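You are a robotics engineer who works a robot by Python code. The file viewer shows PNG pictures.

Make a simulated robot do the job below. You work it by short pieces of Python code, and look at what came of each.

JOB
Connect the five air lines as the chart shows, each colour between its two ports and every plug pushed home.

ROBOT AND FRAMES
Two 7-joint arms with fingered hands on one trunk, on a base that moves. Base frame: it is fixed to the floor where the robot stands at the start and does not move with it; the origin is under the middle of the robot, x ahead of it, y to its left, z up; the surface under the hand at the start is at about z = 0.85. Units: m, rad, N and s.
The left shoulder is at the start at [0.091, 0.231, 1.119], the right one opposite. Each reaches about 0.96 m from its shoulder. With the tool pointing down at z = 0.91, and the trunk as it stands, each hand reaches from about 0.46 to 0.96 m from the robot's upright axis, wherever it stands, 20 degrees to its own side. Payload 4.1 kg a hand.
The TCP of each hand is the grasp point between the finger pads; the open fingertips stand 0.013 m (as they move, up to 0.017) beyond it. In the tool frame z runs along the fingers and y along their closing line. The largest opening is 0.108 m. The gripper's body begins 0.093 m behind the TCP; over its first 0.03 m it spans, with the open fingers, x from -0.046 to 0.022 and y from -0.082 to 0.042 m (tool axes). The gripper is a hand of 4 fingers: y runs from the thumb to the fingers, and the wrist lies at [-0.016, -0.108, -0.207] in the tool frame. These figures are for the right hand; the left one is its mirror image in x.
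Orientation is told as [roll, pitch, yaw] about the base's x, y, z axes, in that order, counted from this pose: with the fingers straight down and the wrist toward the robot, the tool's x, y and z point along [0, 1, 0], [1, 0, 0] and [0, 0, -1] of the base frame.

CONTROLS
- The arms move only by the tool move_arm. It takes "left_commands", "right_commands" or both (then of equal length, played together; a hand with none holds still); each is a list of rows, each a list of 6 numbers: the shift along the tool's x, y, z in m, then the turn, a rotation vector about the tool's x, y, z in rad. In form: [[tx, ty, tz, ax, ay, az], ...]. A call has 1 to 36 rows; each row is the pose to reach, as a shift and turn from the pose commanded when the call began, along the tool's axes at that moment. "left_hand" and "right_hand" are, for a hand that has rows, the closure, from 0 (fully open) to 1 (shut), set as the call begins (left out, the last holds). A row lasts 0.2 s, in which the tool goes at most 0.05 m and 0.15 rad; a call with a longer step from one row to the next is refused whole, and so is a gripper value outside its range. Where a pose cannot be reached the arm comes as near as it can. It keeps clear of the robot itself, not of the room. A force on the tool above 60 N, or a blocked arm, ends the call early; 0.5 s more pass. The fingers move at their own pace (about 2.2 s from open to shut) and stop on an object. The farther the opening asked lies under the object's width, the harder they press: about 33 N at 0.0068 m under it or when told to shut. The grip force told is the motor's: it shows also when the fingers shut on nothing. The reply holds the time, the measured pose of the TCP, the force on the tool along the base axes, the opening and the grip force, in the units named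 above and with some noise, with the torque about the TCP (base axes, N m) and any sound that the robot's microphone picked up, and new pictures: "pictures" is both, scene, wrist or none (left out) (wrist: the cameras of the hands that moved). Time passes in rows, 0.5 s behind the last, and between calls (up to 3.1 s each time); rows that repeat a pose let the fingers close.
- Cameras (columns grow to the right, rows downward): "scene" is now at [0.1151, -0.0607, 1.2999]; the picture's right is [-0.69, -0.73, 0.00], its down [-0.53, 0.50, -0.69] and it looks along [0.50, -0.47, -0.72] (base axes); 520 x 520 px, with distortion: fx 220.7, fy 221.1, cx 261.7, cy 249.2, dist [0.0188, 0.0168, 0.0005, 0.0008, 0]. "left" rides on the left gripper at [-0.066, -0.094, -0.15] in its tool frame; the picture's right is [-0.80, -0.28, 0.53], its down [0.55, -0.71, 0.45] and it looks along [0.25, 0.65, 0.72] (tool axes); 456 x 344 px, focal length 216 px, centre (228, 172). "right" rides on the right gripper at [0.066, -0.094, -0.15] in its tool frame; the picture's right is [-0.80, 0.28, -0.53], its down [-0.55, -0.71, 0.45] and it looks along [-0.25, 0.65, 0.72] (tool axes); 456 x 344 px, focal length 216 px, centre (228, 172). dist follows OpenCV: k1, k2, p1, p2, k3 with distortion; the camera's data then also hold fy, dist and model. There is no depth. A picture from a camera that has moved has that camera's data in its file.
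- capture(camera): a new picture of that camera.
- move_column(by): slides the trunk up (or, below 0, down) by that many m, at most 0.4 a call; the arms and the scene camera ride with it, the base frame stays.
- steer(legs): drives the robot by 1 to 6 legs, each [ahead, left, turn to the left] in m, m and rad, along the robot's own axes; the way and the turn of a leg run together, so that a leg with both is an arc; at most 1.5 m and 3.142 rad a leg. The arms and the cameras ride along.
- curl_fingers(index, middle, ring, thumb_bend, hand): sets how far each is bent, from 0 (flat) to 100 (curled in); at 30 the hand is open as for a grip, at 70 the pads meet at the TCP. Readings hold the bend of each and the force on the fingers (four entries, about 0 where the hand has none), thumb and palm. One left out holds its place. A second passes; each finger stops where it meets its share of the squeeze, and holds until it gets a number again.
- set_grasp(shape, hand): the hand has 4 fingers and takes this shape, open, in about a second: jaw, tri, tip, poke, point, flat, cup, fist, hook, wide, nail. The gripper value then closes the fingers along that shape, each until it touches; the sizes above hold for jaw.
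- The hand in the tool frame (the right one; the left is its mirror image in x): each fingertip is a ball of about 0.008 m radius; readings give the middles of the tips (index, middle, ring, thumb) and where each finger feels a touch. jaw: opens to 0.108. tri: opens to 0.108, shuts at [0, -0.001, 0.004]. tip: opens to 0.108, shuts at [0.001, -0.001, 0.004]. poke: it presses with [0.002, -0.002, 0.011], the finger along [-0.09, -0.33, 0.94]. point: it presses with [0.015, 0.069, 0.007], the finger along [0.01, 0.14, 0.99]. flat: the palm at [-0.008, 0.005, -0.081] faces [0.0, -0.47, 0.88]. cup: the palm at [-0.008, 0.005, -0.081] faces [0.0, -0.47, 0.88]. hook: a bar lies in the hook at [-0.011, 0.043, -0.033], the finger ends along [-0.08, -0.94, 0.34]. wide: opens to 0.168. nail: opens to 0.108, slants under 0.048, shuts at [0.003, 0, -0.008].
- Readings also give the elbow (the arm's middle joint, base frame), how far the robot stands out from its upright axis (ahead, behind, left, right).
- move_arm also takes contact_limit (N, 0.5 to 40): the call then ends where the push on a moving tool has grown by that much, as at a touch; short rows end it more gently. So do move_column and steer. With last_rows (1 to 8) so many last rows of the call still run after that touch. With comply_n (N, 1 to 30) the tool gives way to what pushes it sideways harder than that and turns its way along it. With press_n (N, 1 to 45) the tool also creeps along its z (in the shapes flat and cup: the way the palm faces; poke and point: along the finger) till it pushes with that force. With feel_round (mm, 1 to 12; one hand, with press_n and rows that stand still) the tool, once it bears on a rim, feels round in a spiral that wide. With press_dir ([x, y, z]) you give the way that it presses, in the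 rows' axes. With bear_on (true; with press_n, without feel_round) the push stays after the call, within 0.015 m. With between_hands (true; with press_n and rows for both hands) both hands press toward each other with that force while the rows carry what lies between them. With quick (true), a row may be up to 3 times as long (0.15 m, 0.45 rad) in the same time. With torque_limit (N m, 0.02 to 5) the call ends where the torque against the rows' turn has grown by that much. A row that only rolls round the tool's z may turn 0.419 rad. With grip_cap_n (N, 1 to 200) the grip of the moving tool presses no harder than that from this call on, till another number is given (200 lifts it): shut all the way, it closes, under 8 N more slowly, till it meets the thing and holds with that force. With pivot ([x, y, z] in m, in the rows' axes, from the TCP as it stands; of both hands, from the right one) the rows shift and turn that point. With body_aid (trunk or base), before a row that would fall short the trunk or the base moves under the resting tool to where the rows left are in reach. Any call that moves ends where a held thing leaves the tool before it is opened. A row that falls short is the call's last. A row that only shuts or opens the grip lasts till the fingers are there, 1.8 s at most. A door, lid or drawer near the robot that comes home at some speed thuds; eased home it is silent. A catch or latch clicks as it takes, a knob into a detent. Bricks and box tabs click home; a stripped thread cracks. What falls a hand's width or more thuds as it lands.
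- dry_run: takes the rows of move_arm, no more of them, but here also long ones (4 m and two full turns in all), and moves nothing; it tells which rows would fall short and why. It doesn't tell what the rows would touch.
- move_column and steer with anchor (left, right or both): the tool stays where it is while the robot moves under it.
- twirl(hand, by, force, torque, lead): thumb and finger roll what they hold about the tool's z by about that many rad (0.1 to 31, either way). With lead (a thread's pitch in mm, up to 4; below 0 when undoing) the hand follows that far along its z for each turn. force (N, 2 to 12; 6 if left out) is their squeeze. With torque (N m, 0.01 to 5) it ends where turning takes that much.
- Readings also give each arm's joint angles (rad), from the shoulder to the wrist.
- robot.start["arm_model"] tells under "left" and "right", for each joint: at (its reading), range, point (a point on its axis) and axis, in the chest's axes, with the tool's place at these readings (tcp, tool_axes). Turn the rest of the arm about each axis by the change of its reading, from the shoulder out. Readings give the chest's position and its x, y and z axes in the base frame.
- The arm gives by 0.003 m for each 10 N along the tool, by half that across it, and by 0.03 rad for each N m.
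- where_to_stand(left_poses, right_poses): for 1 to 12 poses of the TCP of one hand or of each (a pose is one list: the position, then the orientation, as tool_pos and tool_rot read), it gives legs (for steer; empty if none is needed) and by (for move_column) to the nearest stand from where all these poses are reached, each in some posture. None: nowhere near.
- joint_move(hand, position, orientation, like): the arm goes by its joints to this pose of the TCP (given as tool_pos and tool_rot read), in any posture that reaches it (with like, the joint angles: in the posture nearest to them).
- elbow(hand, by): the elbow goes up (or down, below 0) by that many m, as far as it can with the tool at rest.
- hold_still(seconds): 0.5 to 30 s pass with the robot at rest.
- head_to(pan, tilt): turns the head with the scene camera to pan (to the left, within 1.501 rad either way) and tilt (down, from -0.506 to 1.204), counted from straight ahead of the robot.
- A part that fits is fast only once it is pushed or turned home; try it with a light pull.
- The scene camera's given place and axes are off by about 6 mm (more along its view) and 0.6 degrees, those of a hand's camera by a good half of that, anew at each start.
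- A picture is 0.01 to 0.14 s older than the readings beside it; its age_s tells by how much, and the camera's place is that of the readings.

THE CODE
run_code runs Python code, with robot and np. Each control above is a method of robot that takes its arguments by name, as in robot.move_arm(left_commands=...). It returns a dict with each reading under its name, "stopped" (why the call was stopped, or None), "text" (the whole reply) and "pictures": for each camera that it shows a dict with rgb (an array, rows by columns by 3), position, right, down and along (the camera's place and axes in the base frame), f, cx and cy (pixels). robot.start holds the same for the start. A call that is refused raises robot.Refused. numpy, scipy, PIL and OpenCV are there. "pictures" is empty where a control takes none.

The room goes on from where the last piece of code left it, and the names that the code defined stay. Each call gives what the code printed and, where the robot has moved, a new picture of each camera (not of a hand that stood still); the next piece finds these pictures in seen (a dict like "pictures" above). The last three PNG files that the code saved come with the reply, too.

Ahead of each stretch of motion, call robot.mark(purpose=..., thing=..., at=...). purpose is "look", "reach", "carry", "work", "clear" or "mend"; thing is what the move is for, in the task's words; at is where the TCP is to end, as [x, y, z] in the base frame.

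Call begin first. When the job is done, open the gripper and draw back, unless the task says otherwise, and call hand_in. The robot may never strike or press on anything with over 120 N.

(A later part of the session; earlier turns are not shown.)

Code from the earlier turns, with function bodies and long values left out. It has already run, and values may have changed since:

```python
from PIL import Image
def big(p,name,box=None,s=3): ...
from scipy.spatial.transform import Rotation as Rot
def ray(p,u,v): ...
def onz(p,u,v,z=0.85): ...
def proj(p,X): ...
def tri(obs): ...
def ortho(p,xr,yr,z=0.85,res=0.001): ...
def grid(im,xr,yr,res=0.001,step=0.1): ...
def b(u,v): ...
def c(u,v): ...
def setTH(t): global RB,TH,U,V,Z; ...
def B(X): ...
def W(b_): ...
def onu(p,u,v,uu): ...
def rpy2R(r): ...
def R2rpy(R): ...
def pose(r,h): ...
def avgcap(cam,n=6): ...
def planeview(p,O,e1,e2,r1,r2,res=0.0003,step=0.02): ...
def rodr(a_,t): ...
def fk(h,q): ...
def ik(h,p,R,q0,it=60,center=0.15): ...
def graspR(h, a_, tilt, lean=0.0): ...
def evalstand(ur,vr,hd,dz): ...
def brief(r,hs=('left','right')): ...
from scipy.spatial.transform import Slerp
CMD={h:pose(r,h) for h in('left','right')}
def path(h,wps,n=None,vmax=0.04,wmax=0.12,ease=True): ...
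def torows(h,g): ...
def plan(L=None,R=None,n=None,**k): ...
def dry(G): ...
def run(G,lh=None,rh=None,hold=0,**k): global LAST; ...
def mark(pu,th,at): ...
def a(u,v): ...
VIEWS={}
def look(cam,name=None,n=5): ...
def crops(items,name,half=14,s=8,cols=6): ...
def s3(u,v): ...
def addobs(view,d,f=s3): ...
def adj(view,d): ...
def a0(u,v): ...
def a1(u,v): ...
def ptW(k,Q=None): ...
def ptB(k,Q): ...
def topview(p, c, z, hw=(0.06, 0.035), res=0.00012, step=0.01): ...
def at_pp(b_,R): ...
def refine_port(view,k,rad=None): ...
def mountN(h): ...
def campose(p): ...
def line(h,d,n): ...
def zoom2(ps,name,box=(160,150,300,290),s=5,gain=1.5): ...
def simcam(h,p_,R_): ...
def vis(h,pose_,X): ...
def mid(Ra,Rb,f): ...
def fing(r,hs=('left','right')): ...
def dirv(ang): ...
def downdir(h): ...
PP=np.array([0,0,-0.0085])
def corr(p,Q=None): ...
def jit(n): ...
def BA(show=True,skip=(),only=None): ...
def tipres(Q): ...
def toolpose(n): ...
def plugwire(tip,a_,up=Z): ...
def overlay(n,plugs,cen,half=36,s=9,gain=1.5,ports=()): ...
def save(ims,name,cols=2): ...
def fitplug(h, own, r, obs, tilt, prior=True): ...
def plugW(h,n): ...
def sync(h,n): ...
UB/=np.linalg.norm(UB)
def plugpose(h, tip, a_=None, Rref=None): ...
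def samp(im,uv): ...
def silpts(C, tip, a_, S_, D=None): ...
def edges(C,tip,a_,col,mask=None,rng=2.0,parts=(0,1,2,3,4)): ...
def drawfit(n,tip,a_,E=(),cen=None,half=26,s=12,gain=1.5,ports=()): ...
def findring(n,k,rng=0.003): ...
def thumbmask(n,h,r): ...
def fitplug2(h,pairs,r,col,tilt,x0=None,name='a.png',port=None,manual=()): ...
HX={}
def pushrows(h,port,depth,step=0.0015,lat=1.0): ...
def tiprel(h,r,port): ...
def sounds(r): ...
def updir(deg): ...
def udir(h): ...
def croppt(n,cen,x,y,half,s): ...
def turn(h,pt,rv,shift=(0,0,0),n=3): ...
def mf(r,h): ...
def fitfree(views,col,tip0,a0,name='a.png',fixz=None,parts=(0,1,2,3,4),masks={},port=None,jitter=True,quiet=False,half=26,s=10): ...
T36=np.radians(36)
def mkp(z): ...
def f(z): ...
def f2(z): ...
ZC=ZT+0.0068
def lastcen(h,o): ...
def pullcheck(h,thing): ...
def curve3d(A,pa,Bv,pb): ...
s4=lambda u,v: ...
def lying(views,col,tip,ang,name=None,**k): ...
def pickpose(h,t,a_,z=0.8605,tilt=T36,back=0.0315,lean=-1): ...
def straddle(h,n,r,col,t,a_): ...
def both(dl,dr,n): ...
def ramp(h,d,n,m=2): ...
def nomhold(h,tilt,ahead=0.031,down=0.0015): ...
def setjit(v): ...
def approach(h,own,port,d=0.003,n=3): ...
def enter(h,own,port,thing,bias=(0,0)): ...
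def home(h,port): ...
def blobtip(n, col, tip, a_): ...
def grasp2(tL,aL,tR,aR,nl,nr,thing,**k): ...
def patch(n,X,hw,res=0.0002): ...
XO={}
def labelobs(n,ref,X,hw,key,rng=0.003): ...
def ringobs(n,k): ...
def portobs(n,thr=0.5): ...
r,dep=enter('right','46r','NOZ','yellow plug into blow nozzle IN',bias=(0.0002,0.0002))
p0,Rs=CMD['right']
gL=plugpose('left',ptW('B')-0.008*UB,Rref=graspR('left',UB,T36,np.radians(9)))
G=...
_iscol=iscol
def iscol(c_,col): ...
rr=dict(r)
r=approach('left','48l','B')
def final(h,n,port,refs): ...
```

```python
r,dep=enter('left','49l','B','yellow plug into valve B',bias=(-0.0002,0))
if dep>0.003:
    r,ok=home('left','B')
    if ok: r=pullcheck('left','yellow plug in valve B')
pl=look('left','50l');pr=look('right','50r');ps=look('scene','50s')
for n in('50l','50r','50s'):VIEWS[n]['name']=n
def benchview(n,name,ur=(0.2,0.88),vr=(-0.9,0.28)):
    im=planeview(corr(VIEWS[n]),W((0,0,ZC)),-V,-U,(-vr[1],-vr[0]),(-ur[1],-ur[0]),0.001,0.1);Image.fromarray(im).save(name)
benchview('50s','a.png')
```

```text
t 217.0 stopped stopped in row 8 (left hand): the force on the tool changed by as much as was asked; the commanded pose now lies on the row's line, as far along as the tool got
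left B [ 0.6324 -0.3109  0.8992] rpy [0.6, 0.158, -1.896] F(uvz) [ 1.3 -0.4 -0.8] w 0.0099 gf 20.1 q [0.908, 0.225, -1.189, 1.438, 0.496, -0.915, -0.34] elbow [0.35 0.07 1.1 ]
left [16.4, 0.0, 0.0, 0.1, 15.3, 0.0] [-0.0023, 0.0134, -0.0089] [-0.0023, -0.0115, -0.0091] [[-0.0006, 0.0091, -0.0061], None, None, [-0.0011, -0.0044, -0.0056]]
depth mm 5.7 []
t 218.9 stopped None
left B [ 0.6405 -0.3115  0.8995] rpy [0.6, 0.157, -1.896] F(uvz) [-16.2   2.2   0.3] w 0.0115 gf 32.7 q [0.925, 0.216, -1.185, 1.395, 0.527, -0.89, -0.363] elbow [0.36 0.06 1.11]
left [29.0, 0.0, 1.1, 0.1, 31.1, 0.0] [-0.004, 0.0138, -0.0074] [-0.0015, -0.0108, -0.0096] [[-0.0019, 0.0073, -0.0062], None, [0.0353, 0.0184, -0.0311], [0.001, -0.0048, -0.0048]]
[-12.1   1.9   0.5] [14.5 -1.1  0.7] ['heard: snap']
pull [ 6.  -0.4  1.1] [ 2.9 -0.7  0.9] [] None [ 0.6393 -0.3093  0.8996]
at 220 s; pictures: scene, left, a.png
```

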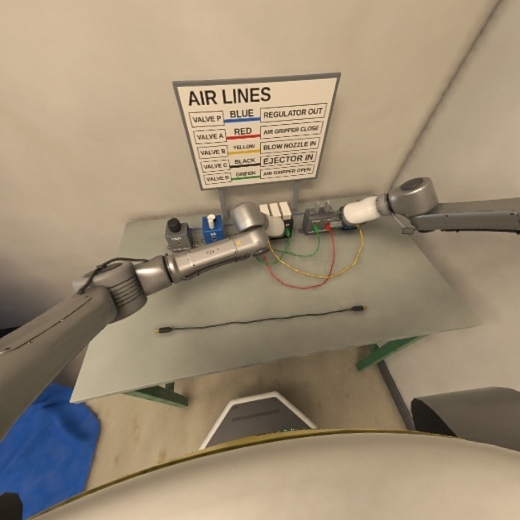

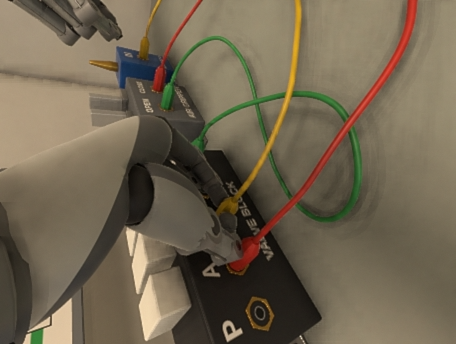

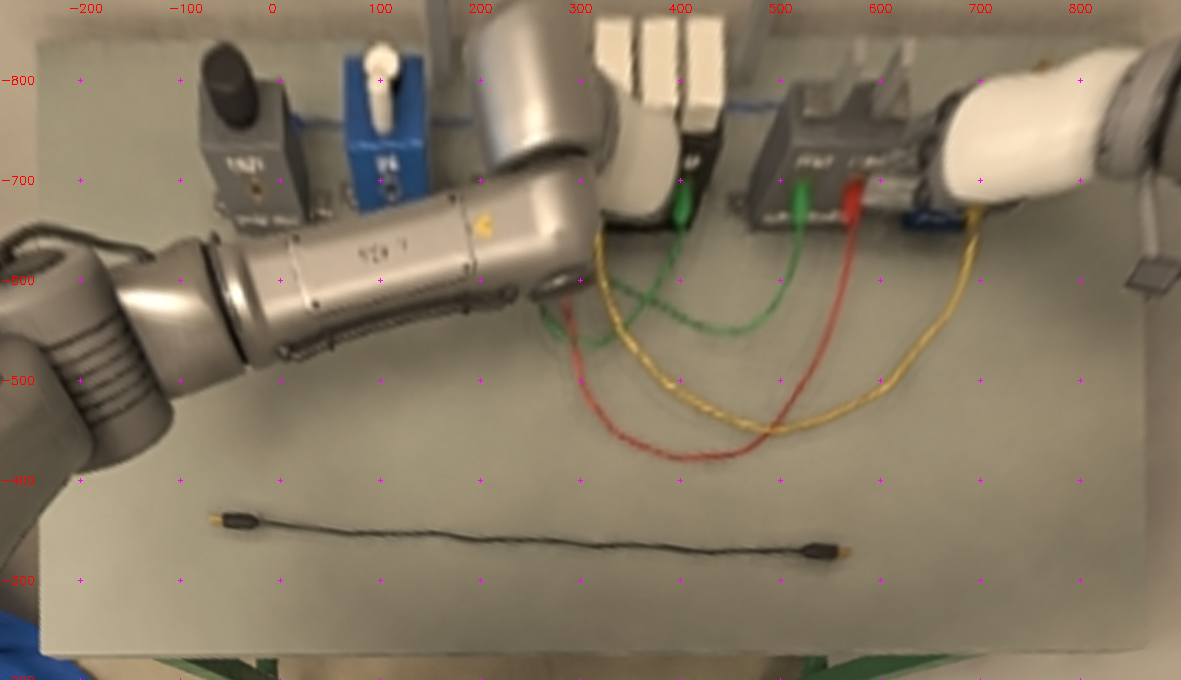

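```python
CMD['left']=pose(r,'left');sync('right','50r');p0,Rs=CMD['left']
tkL,tkR=W((0.360,0.070,ZC)),W((0.328,-0.571,ZC))
gL=pickpose('left',tkL,V,z=0.90);gR=pickpose('right',tkR,-V,z=0.90)
def mkG(): return plan(L=[(p0+W((-0.012,-0.002,0.035)),Rs),at_pp((0.50,-0.15,0.965),mid(Rs,gL[1],0.5)),gL],
       R=[at_pp((0.45,-0.56,0.965),mid(CMD['right'][1],gR[1],0.55)),gR],vmax=0.035)
G=mkG();txt=dry(G);print(len(G['left']),txt)
if txt.startswith('every'):
    mark('clear','yellow plug in valve B',p0+W((-0.012,0,0.035)))
    r=run({'left':[(p0,Rs)]*2},lh=0.8);fing(r,['left'])
    mark('reach','black line plugs',gR[0])
    r=run(mkG());brief(r)
    pl=look('left','51l');pr=look('right','51r')
    for n in('51l','51r'):VIEWS[n]['name']=n
    big(pl,'b.png',s=2);big(pr,'c.png',s=2)
    tL,aL,i1=fitfree(['51l'],'black',blobtip('51l','black',tkL,V),V,fixz=ZC,name=None)
    tR,aR,i2=fitfree(['51r'],'black',blobtip('51r','black',tkR,-V),-V,fixz=ZC,name=None)
    save(i1+i2,'a.png')
```

```text
17 every row is in reach
left fingertips at the last pose, as now bent (base frame): [[0.361, -0.093, 0.899], [0.338, -0.108, 0.953], [0.34, -0.1, 0.969], [0.339, -0.085, 0.901]]
right fingertips at the last pose, as now bent (base frame): [[0.144, -0.623, 0.897], [0.126, -0.6, 0.939], [0.119, -0.606, 0.956], [0.105, -0.61, 0.898]]
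left [0.0, 0.1, 2.4, 0.0, 0.9, 0.0] [-0.0019, 0.0188, -0.0078] [-0.0001, -0.0199, -0.0094] [None, None, [0.0371, 0.0275, -0.0314], [-0.003, -0.0322, -0.0064]]
t 227.4 stopped None
left B [0.357  0.0429 0.8953] rpy [0.63, -0.012, -0.352] F(uvz) [ 0.2  0.5 -0.4] w 0.0227 gf 0.0 q [-0.065, 0.314, -0.855, 2.162, -0.742, -1.777, 0.469] elbow [0.03 0.16 0.95]
right B [ 0.3288 -0.5426  0.8925] rpy [-0.626, -0.022, -0.347] F(uvz) [-0.1  0.4  0. ] w 0.0257 gf 0.0 q [0.415, 1.145, -1.56, 2.379, -0.278, -1.787, 1.367] elbow [ 0.14 -0.75  1.16]
tip [0.3617 0.062  0.8571] a [0.065 0.998 0.   ] yaw 86.3 n [35] rms 0.48 
tip [ 0.3285 -0.5669  0.8571] a [-0.051 -0.999  0.   ] yaw -92.9 n [41] rms 0.51
at 227 s; pictures: scene, right, left, b.png, c.png, a.png
```

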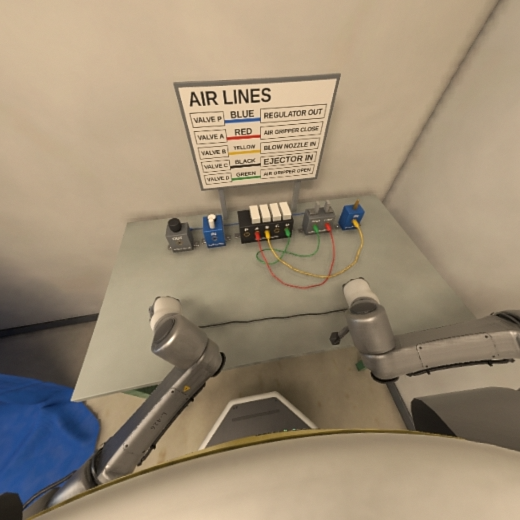

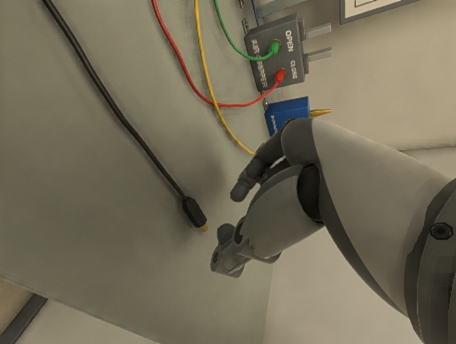

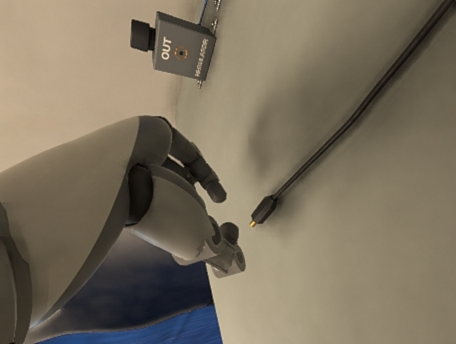

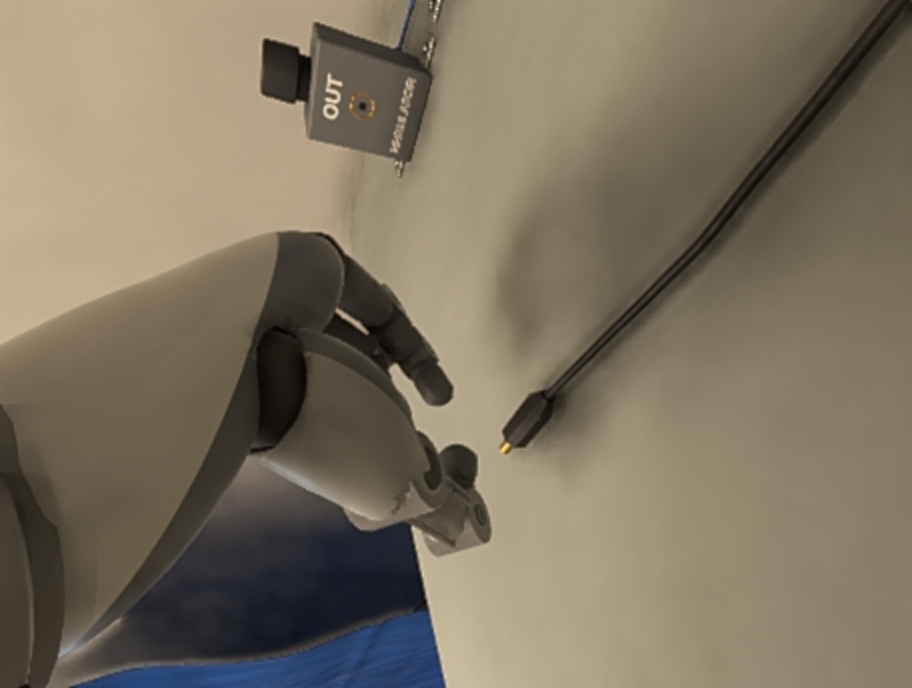

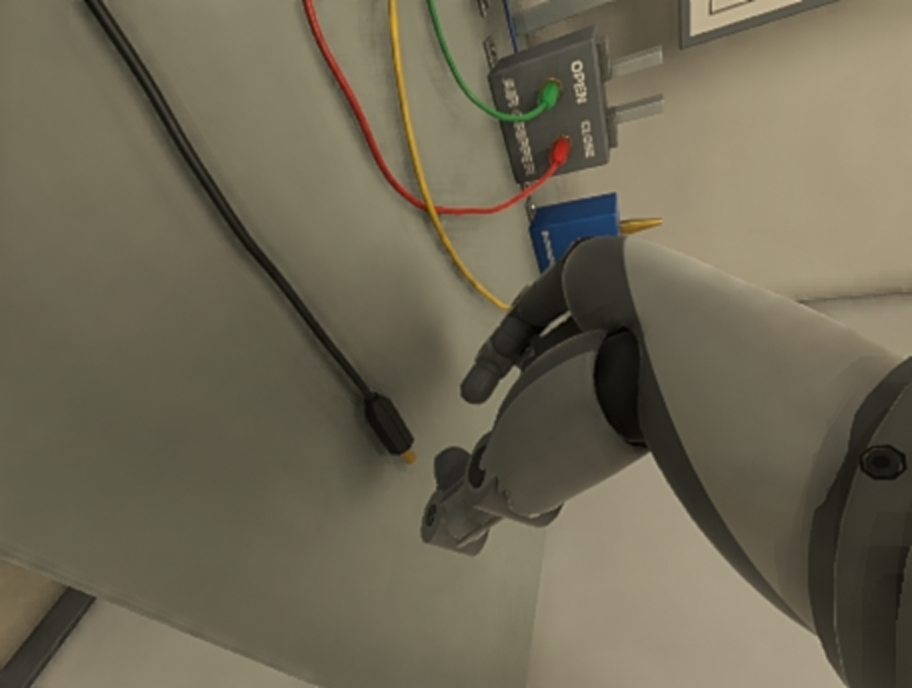

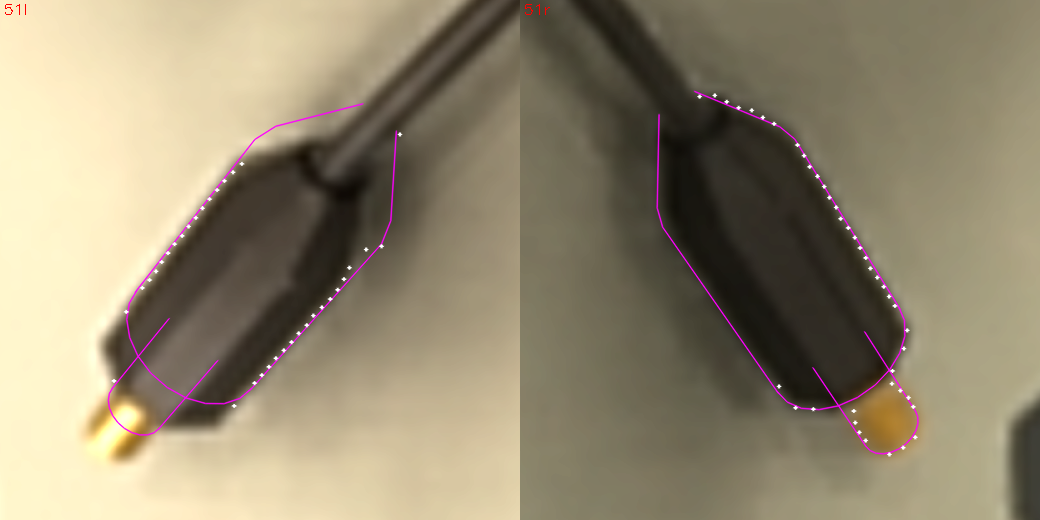

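```python
import inspect
print(B(tL),B(tR),aL,aR)
```

```text
[0.3617 0.062  0.8571] [ 0.3285 -0.5669  0.8571] [0.4025 0.9154 0.0002] [-0.3896 -0.921   0.0003]
at 227 s; pictures: none, as the robot has not moved
```

```python
tL2,aL2,ims=fitfree(['51l'],'black',tL+0.007*aL,aL,fixz=ZC,name=None,half=45,s=7)
tR2,aR2,ims2=fitfree(['51r'],'black',tR,aR,fixz=ZC,name=None,half=45,s=7)
save(ims+ims2,'a.png',2)
```

```text
tip [0.3619 0.0668 0.8571] a [0.059 0.998 0.   ] yaw 86.6 n [51] rms 0.39 
tip [ 0.3285 -0.567   0.8571] a [-0.051 -0.999  0.001] yaw -92.9 n [41] rms 0.5 
at 227 s; pictures: a.png
```

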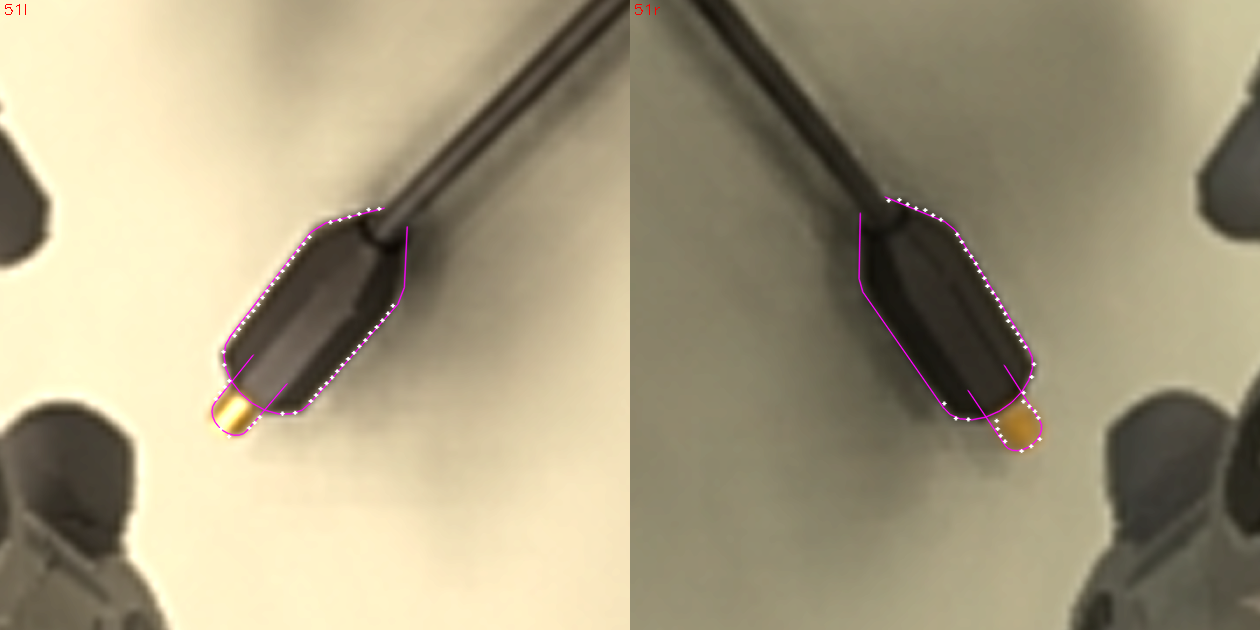

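```python
tL,aL,tR,aR=tL2,aL2,tR2,aR2
def grasp2(tL,aL,tR,aR,nl,nr,thing,**k):
    sync('left',nl);sync('right',nr)
    gL=pickpose('left',tL,aL,z=0.8615,back=0.032,**k);gR=pickpose('right',tR,aR,z=0.8615,back=0.032,**k)
    G=plan(L=[(gL[0]+0.012*Z,gL[1]),gL],R=[(gR[0]+0.012*Z,gR[1]),gR],vmax=0.012)
    print(dry(G).split('\n')[0])
    mark('reach',thing+' plugs',gR[0])
    r=run(G,lh=0.76,rh=0.76);brief(r);fing(r)
    if r['stopped']: return r
    r=run(both((0,0,0),(0,0,0),5),press_n=3);brief(r);fing(r)
    r=run(both((0,0,0),(0,0,0),5),lh=1.0,rh=1.0,grip_cap_n=8,press_n=3);fing(r)
    mark('carry',thing,CMD['right'][0]+0.016*Z)
    r=run(both((0,0,0.016),(0,0,0.016),2));brief(r);fing(r)
    return r
r=grasp2(tL,aL,tR,aR,'51l','51r','black line')
for h in('left','right'):nomhold(h,T36,0.0325,0.0022)
```

```text
every row is in reach
t 228.6 stopped None
left B [0.3588 0.0394 0.8552] rpy [0.628, -0.019, -0.405] F(uvz) [-0.2  0.2  0.7] w 0.0262 gf 0.0 q [-0.103, 0.347, -0.876, 2.075, -0.742, -1.639, 0.546] elbow [0.01 0.17 0.96]
right B [ 0.3287 -0.5394  0.8551] rpy [-0.629, -0.013, -0.4] F(uvz) [ 0.4 -0.1 -0.4] w 0.0272 gf 0.0 q [0.401, 1.072, -1.566, 2.271, -0.258, -1.789, 1.417] elbow [ 0.14 -0.73  1.14]
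left [0.0, 0.1, 0.1, 0.0, 0.1, 0.0] [-0.002, 0.0206, -0.0083] [-0.0004, -0.0211, -0.009] None
right [0.0, 0.0, 0.0, 0.0, 0.0, 0.0] [0.0021, 0.021, -0.0077] [0.0001, -0.0217, -0.0083] None
t 230.1 stopped None
left B [0.3602 0.041  0.8537] rpy [0.629, -0.021, -0.407] F(uvz) [ 0.6 -1.2  4.3] w 0.0252 gf 0.0 q [-0.105, 0.353, -0.874, 2.072, -0.74, -1.628, 0.552] elbow [0.01 0.17 0.96]
right B [ 0.3284 -0.5396  0.8531] rpy [-0.626, -0.018, -0.4] F(uvz) [0.7 1.1 5. ] w 0.0261 gf 0.1 q [0.4, 1.075, -1.566, 2.265, -0.264, -1.778, 1.421] elbow [ 0.14 -0.73  1.14]
left [2.4, 0.1, 0.0, 0.0, 1.7, 0.1] [-0.0005, 0.0204, -0.0076] [-0.0004, -0.0211, -0.009] [[-0.0052, 0.0184, 0.0002], None, None, [-0.0053, -0.017, -0.0003]]
right [5.1, 0.1, 0.0, 0.0, 0.0, 0.0] [0.0022, 0.02, -0.0086] [0.0001, -0.0217, -0.0083] [[0.0055, 0.018, 0.0012], None, None, None]
left [9.2, 0.1, 0.0, 0.1, 8.2, 0.1] [-0.0016, 0.0129, -0.0082] [-0.0018, -0.0114, -0.0085] [[-0.004, 0.0088, -0.0052], None, None, [-0.0028, -0.0051, -0.007]]
right [9.7, 0.0, 0.0, 0.0, 6.4, 0.0] [0.0023, 0.0134, -0.0083] [0.0018, -0.0138, -0.0087] [[0.004, 0.008, -0.0054], None, None, [0.0017, -0.0059, -0.0082]]
t 234.1 stopped None
left B [0.3602 0.042  0.8679] rpy [0.63, -0.019, -0.405] F(uvz) [0.5 0.2 0. ] w 0.0096 gf 3.5 q [-0.098, 0.346, -0.866, 2.114, -0.737, -1.663, 0.511] elbow [0.01 0.17 0.96]
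right B [ 0.3273 -0.5415  0.8683] rpy [-0.626, -0.014, -0.399] F(uvz) [-0.8  1.1 -0.3] w 0.0104 gf 3.0 q [0.4, 1.093, -1.55, 2.313, -0.253, -1.805, 1.4] elbow [ 0.14 -0.74  1.14]
left [2.9, 0.0, 0.0, 0.0, 2.8, 0.0] [-0.0023, 0.014, -0.007] [0.0001, -0.0117, -0.0089] [[-0.0016, 0.008, -0.0078], None, None, [-0.0027, -0.0059, -0.0074]]
right [2.9, 0.0, 0.1, 0.1, 2.9, 0.1] [0.0028, 0.0128, -0.008] [0.001, -0.0133, -0.0091] [[0.0034, 0.0088, -0.0072], None, None, [0.0022, -0.0054, -0.0082]]
at 234 s; pictures: scene, right, left
```

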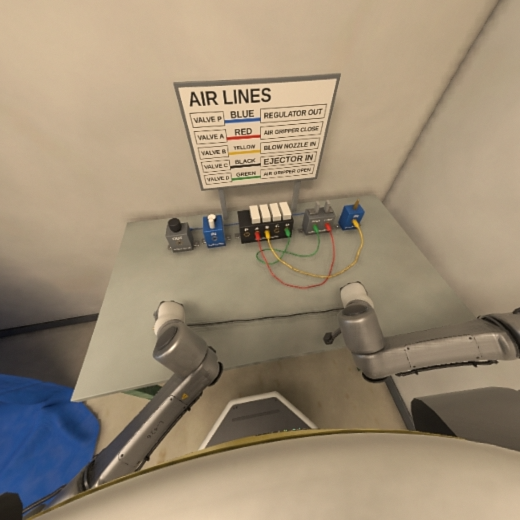

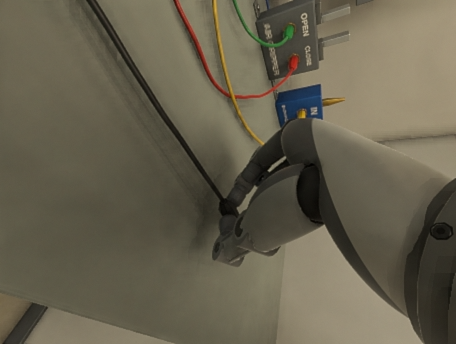

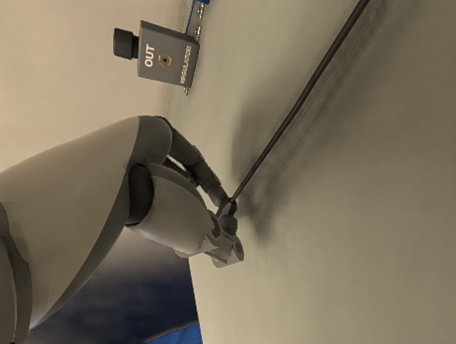

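```python
look('left','52l');look('right','52r')
for n in('52l','52r'):VIEWS[n]['name']=n
ims=[]
for h in('left','right'):
    o='52'+h[0];t,a_=plugW(h,o);ims.append(drawfit(o,t,a_,half=45,s=7,gain=1.8))
save(ims,'a.png')
```

```text
at 234 s; pictures: a.png
```

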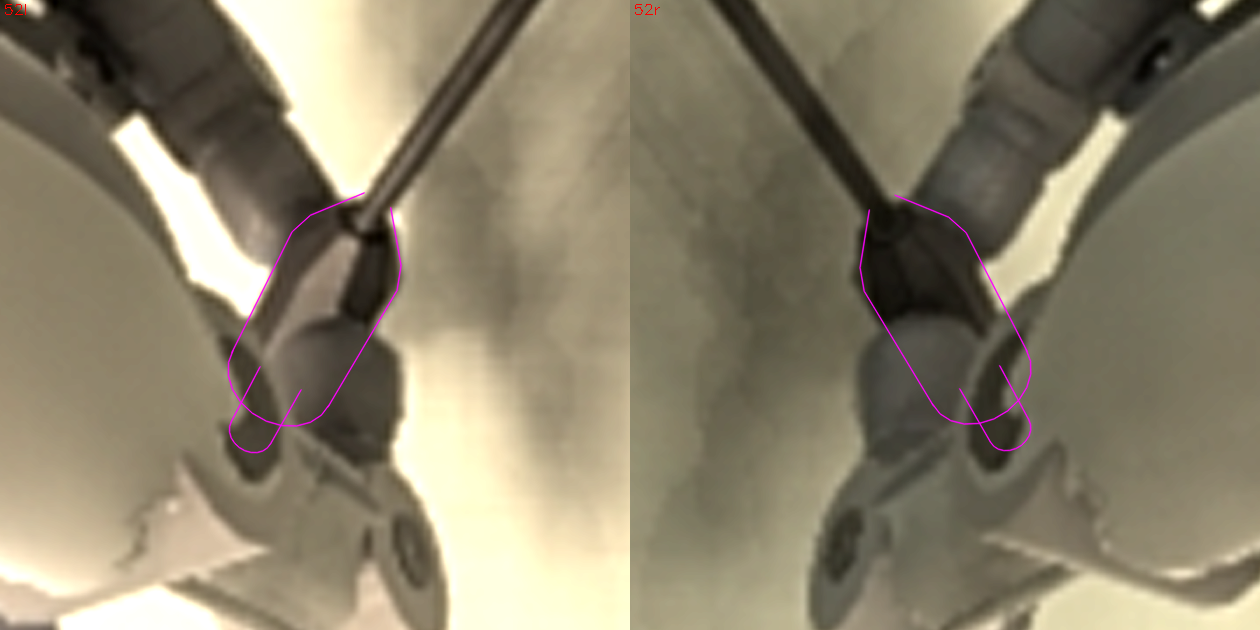

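```python
sync('left','52l');sync('right','52r')
RL0=CMD['left'][1];RR0=CMD['right'][1]
RLf=graspR('left',UB,T36);RRf=graspR('right',UB,T36,np.radians(-4))
gR=plugpose('right',ptW('C')-0.009*UB,Rref=RRf)
def rs(Ra,Rb,t): return Slerp([0,1],Rot.from_matrix([Ra,Rb]))(t).as_matrix()
ppR=B(gR[0]+gR[1]@PP);print(ppR)
Lw=[at_pp((0.39,0.015,0.925),rs(RL0,RLf,0.2)),at_pp((0.49,-0.075,0.965),rs(RL0,RLf,0.65)),at_pp((0.575,-0.135,0.968),RLf),at_pp((0.60,-0.145,0.965),RLf)]
Rw=[at_pp((0.36,-0.51,0.925),rs(RR0,gR[1],0.2)),at_pp((0.47,-0.42,0.96),rs(RR0,gR[1],0.65)),at_pp((0.585,ppR[1],0.935),gR[1]),gR]
G=plan(L=Lw,R=Rw,vmax=0.032,wmax=0.1)
print(len(G['left']),dry(G).split('\n')[0])
print([round(np.linalg.norm((a[0]+a[1]@PP)-(b[0]+b[1]@PP)),3) for a,b in zip(G['left'],G['right'])])
print([B(a[0]+a[1]@PP).round(3).tolist() for a in G['right']][-8:])
```

```text
[ 0.6126 -0.352   0.9055]
18 every row is in reach
[np.float64(0.568), np.float64(0.557), np.float64(0.544), np.float64(0.528), np.float64(0.508), np.float64(0.484), np.float64(0.455), np.float64(0.425), np.float64(0.393), np.float64(0.363), np.float64(0.335), np.float64(0.307), np.float64(0.282), np.float64(0.259), np.float64(0.24), np.float64(0.225), np.float64(0.217), np.float64(0.216)]
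[[0.48, -0.413, 0.96], [0.502, -0.398, 0.958], [0.524, -0.383, 0.954], [0.546, -0.37, 0.949], [0.565, -0.36, 0.943], [0.583, -0.353, 0.936], [0.598, -0.35, 0.923], [0.613, -0.352, 0.905]]
at 234 s; pictures: scene
```

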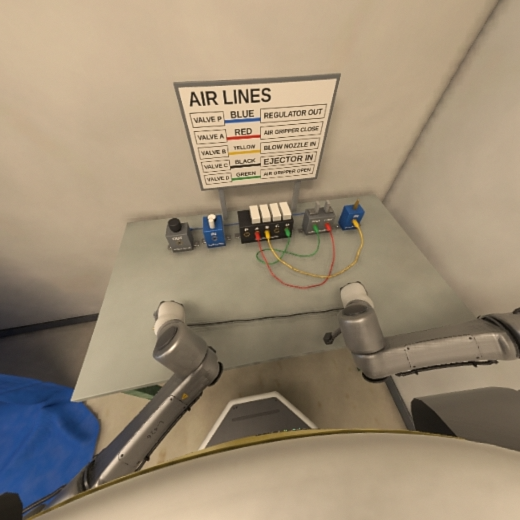

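```python
off=W((-0.008,0,0.009))-W((0,0,0))
Rw2=Rw[:-1]+[(gR[0]+off,gR[1])]
G=plan(L=Lw,R=Rw2,vmax=0.032,wmax=0.1)
G['right']+=[(gR[0]+0.35*off,gR[1]),gR];G['left']+=[G['left'][-1]]*2
mark('carry','black line to valve C',gR[0])
r=run(G,lh=1.0,rh=1.0,grip_cap_n=20);brief(r);fing(r)
look('left','53l');look('right','53r')
fitplug2('right',[('53r','53l')],r,'black',T36,x0=HX['right'],port='C')
```

```text
t 238.7 stopped None
left B [ 0.6054 -0.1451  0.956 ] rpy [0.626, -0.001, -1.911] F(uvz) [ 0.2 -1.  -0.1] w 0.0093 gf 9.0 q [0.675, 0.641, -0.96, 1.927, 0.627, -0.871, -0.492] elbow [0.29 0.23 1.1 ]
right B [ 0.6167 -0.3511  0.8983] rpy [-0.627, -0.066, 1.223] F(uvz) [-1.4 -0.2  0.1] w 0.0089 gf 8.8 q [0.969, 0.997, -1.627, 1.628, -0.126, -0.005, 0.536] elbow [ 0.3  -0.68  1.23]
left [8.8, 0.0, 0.1, 0.1, 8.8, 0.1] [-0.0018, 0.0136, -0.008] [-0.0029, -0.0119, -0.0089] [[-0.0018, 0.0084, -0.0077], None, None, [-0.0012, -0.0054, -0.0074]]
right [8.1, 0.0, 0.0, 0.1, 7.8, 0.0] [0.0032, 0.0112, -0.0083] [0.0021, -0.0121, -0.0095] [[0.0027, 0.0069, -0.0073], None, None, [0.0034, -0.0061, -0.0069]]
right ahead,y,down [33.   0.2  2.9] yaw,pitchdown [-2.3 -1.9] ± [2.9 1.5] tipB [ 0.6417 -0.3524  0.9015] aB [ 0.999 -0.041  0.028]
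{'53r': ([0.0, 1.1, 0.7], ['D']), '53l': ([0.1, 0.8, -0.8], ['EJ', 'P'])}
tip - port (u,v,z mm) [-10.8  -1.5  -0.3]
at 239 s; pictures: scene, right, left, a.png
```

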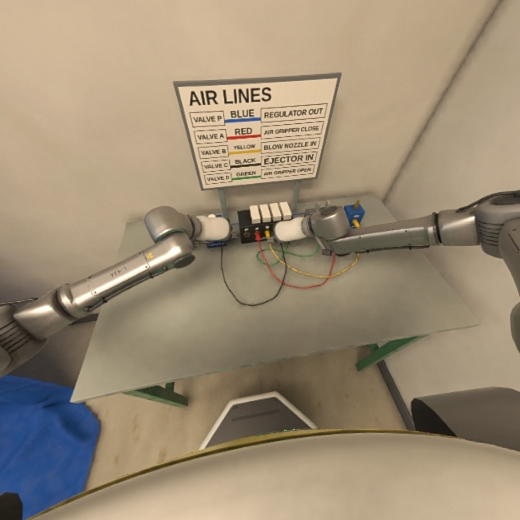

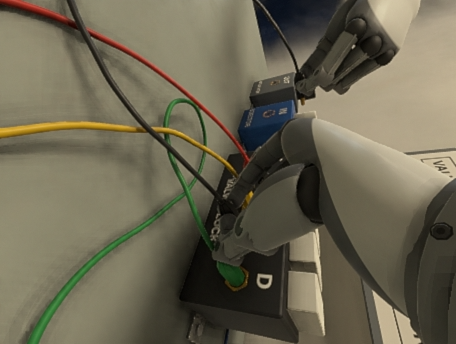

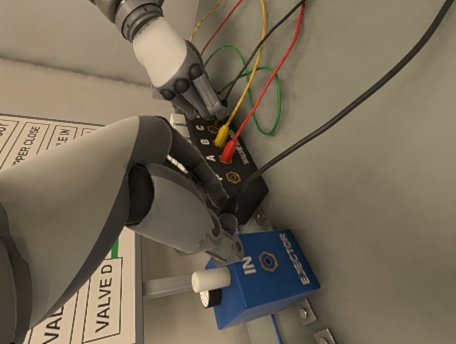

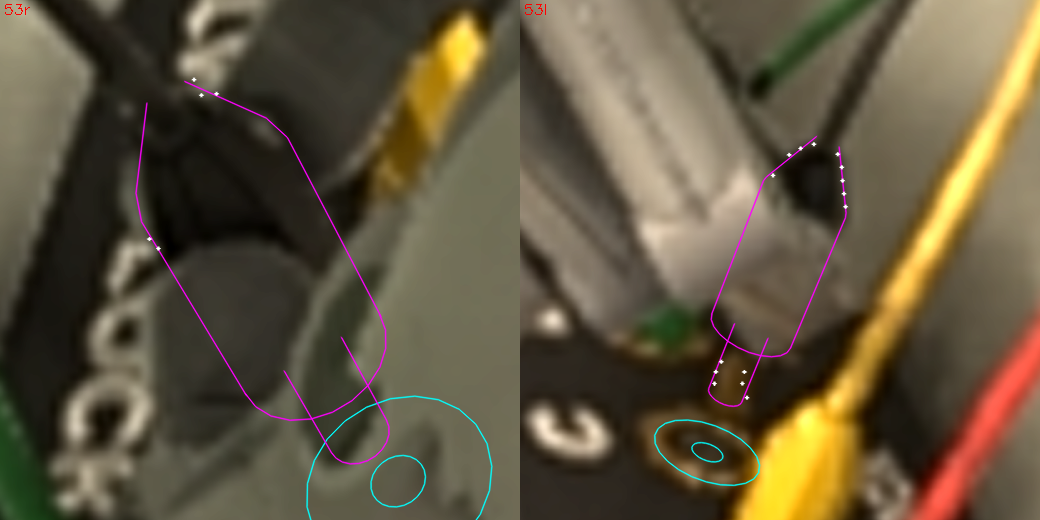

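```python
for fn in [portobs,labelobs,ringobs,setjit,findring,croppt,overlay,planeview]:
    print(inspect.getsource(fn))
print(list(XO.keys()))
t,a_=plugW('right','53r')
save([drawfit('53r',t,a_,ports=['C','D'],half=60,s=5,gain=3),drawfit('53l',t,a_,ports=['C','B','A','P','D'],half=43,s=7,cen=ptW('B'),gain=2.6)],'a.png')
```

```text
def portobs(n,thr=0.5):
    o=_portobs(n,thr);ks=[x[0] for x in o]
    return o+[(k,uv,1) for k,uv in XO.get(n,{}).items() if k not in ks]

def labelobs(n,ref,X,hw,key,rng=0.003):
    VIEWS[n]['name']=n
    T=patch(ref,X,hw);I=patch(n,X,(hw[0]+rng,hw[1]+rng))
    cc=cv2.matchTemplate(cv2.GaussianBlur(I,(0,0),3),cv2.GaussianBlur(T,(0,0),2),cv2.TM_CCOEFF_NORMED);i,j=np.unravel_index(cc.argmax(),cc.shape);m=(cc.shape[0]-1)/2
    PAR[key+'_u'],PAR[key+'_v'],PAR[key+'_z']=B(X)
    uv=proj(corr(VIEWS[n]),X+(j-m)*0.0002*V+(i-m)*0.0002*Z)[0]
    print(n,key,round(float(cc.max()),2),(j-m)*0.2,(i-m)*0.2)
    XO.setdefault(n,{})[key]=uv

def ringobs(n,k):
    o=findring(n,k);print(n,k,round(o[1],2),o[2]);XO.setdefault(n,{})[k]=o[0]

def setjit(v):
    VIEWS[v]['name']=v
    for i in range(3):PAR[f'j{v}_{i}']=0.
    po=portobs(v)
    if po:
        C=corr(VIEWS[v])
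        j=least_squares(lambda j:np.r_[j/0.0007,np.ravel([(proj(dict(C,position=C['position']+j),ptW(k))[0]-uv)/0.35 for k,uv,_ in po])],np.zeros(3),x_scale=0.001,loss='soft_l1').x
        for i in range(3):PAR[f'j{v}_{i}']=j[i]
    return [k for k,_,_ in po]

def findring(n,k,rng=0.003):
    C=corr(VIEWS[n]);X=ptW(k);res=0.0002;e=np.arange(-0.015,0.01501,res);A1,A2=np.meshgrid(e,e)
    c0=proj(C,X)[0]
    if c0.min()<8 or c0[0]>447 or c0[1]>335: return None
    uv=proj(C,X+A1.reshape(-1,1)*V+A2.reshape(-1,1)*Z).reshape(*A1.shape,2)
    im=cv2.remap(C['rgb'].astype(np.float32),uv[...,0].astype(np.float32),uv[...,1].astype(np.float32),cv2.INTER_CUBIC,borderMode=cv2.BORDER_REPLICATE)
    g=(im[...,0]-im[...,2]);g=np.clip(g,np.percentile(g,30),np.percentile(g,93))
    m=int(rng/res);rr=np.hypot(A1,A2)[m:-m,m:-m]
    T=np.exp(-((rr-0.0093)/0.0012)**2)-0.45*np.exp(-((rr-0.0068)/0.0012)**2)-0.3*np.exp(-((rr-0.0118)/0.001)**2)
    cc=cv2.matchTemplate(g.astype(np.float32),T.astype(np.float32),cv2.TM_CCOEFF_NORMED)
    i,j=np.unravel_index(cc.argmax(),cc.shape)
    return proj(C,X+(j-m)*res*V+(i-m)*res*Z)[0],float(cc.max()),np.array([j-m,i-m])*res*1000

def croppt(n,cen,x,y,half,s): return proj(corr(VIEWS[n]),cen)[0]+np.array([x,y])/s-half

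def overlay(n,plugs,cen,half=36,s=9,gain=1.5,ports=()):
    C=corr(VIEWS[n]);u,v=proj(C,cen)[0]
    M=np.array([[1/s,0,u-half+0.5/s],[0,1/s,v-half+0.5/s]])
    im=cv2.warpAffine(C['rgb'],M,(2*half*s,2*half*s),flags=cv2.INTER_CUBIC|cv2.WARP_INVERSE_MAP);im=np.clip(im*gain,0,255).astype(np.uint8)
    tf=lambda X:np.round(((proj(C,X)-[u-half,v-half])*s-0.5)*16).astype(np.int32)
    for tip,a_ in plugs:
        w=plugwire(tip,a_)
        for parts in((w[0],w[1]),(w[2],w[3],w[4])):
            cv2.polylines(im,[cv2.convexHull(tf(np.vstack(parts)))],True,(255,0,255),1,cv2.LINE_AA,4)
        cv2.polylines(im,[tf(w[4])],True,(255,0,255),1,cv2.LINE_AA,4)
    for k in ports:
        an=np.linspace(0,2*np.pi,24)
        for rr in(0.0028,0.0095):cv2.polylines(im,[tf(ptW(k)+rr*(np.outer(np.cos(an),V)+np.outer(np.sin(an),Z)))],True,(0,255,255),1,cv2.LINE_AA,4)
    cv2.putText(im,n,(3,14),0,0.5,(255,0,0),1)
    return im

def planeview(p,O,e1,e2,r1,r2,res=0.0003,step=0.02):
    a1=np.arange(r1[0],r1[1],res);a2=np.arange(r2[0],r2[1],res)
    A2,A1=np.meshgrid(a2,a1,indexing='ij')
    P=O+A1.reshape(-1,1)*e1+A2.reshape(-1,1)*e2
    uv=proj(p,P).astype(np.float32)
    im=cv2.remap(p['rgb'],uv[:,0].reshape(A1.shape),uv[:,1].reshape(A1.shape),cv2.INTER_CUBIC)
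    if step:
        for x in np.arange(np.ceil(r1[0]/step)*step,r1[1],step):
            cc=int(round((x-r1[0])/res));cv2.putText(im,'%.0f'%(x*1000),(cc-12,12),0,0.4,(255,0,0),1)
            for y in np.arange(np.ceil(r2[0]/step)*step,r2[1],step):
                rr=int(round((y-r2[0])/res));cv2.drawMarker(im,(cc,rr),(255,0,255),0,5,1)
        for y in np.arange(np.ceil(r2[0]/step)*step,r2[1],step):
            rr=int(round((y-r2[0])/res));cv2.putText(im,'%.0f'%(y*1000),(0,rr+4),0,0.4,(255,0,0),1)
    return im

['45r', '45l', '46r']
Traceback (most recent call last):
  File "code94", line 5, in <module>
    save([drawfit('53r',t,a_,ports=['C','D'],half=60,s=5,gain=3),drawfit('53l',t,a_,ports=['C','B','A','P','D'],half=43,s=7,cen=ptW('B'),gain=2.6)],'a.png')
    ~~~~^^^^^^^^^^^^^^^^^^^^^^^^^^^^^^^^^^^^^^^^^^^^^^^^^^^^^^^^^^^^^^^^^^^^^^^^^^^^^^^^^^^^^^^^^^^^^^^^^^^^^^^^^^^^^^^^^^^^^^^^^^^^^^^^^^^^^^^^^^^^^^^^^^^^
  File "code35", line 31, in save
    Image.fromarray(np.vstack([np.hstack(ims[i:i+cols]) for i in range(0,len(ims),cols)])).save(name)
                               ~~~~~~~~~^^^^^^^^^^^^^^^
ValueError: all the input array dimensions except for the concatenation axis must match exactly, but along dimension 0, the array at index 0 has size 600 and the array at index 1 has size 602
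at 239 s; pictures: none, as the robot has not moved
```

```python
save([drawfit('53r',t,a_,ports=['C','D'],half=60,s=5,gain=3),drawfit('53l',t,a_,ports=['C','B','A','P','D'],half=50,s=6,cen=ptW('B'),gain=2.6)],'a.png')
for v in('53r','53l'):
    for k in ('C','D','P','EJ','OUT'):
        o=findring(v,k)
        if o: print(v,k,o[1:])
# face-on views of the valve block
ims=[]
for v in('53r','53l'):
    ims.append(np.clip(planeview(corr(VIEWS[v]),ptW('C'),-V,-Z,(-0.13,0.07),(-0.045,0.05),res=0.00025)*2.2,0,255).astype(np.uint8))
save(ims,'b.png',1)
```

```text
53r C (0.1056850403547287, array([-1.6,  3. ]))
53r D (0.5793523192405701, array([ 0. , -0.2]))
53r P (0.03930690512061119, array([ 3., -3.]))
53r EJ (0.31471672654151917, array([ 0.8, -0.6]))
53r OUT (0.24054880440235138, array([ 3. , -0.4]))
53l C (0.06876859068870544, array([ 0. , -2.2]))
53l D (0.15646030008792877, array([-2.6,  0.4]))
53l P (0.5135855078697205, array([-0.8,  0.2]))
53l EJ (0.6869954466819763, array([0., 0.]))
at 239 s; pictures: a.png, b.png
```

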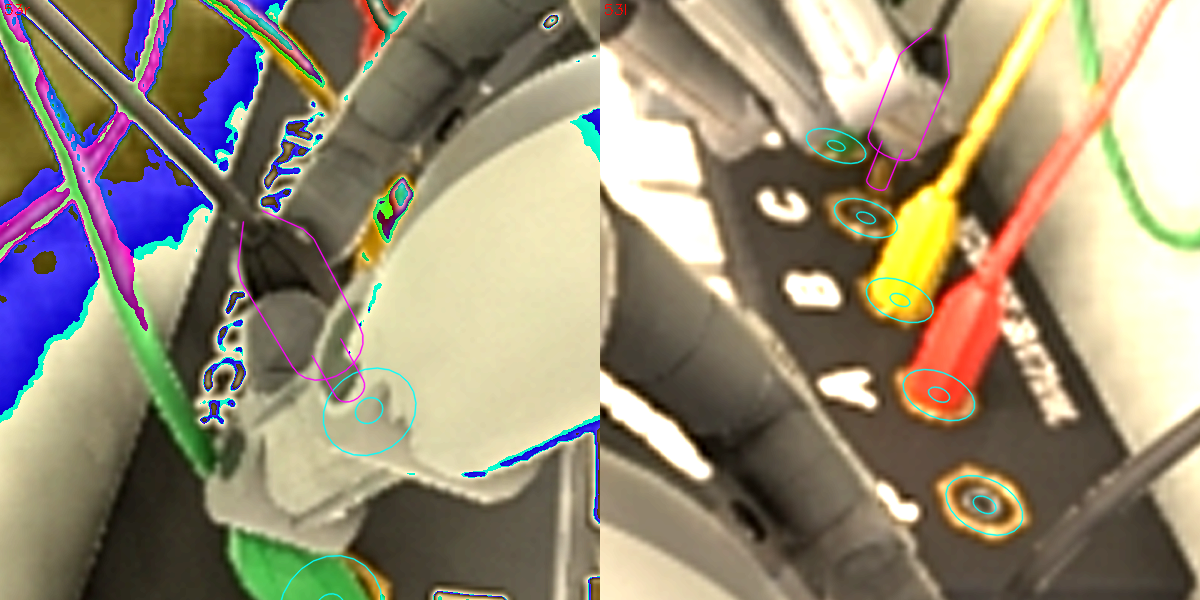

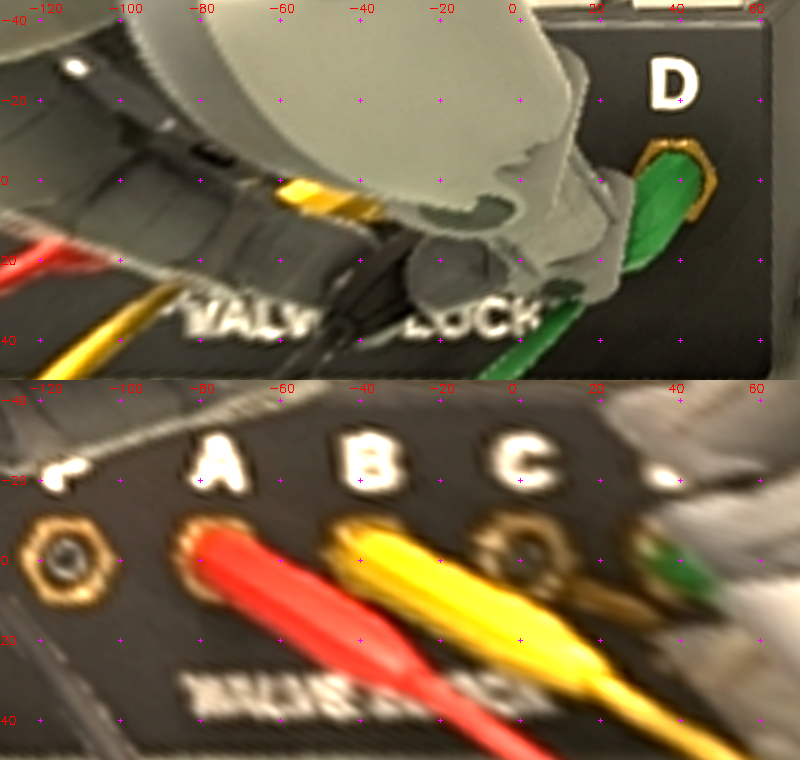

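```python
XO.setdefault('53l',{})['C']=proj(corr(VIEWS['53l']),ptW('C')-0.0009*V+0.0006*Z)[0]
fitplug2('right',[('52r',None),('53r','53l')],r,'black',T36,x0=HX['right'],port='C',name='b.png')
mark('carry','black line to valve C',plugpose('right',ptW('C')-0.003*UB)[0])
r=approach('right','53r','C',d=0.004)
look('left','54l');look('right','54r')
for n in('54l','54r'):VIEWS[n]['name']=n
print(setjit('54l'),setjit('54r'))
final('right','54','C',['D'])
```

```text
right ahead,y,down [33.3  0.4  2.9] yaw,pitchdown [-2.3 -1.5] ± [1.4 0.8] tipB [ 0.6421 -0.3522  0.9012] aB [ 0.999 -0.041  0.022]
{'52r': ([-0.0, -0.0, -0.0], []), '53r': ([0.0, 1.1, 0.6], ['D']), '53l': ([0.5, 0.7, -1.1], ['EJ', 'P', 'C'])}
tip - port (u,v,z mm) [-10.4  -1.3  -0.6]
t 239.9 stopped None
right B [ 0.6229 -0.3497  0.8996] rpy [-0.609, -0.068, 1.261] F(uvz) [-1.1  0.2  1.9] w 0.0078 gf 11.7 q [1.011, 0.988, -1.665, 1.583, -0.105, 0.072, 0.536] elbow [ 0.31 -0.68  1.23]
right [12.2, 0.1, 0.1, 0.0, 14.1, 0.1] [0.0032, 0.0112, -0.0083] [0.0021, -0.0121, -0.0095] [[0.0021, 0.0073, -0.0071], None, None, [0.0021, -0.0067, -0.006]]
['EJ', 'P'] ['D']
at 240 s; pictures: scene, right, b.png, a.png
```

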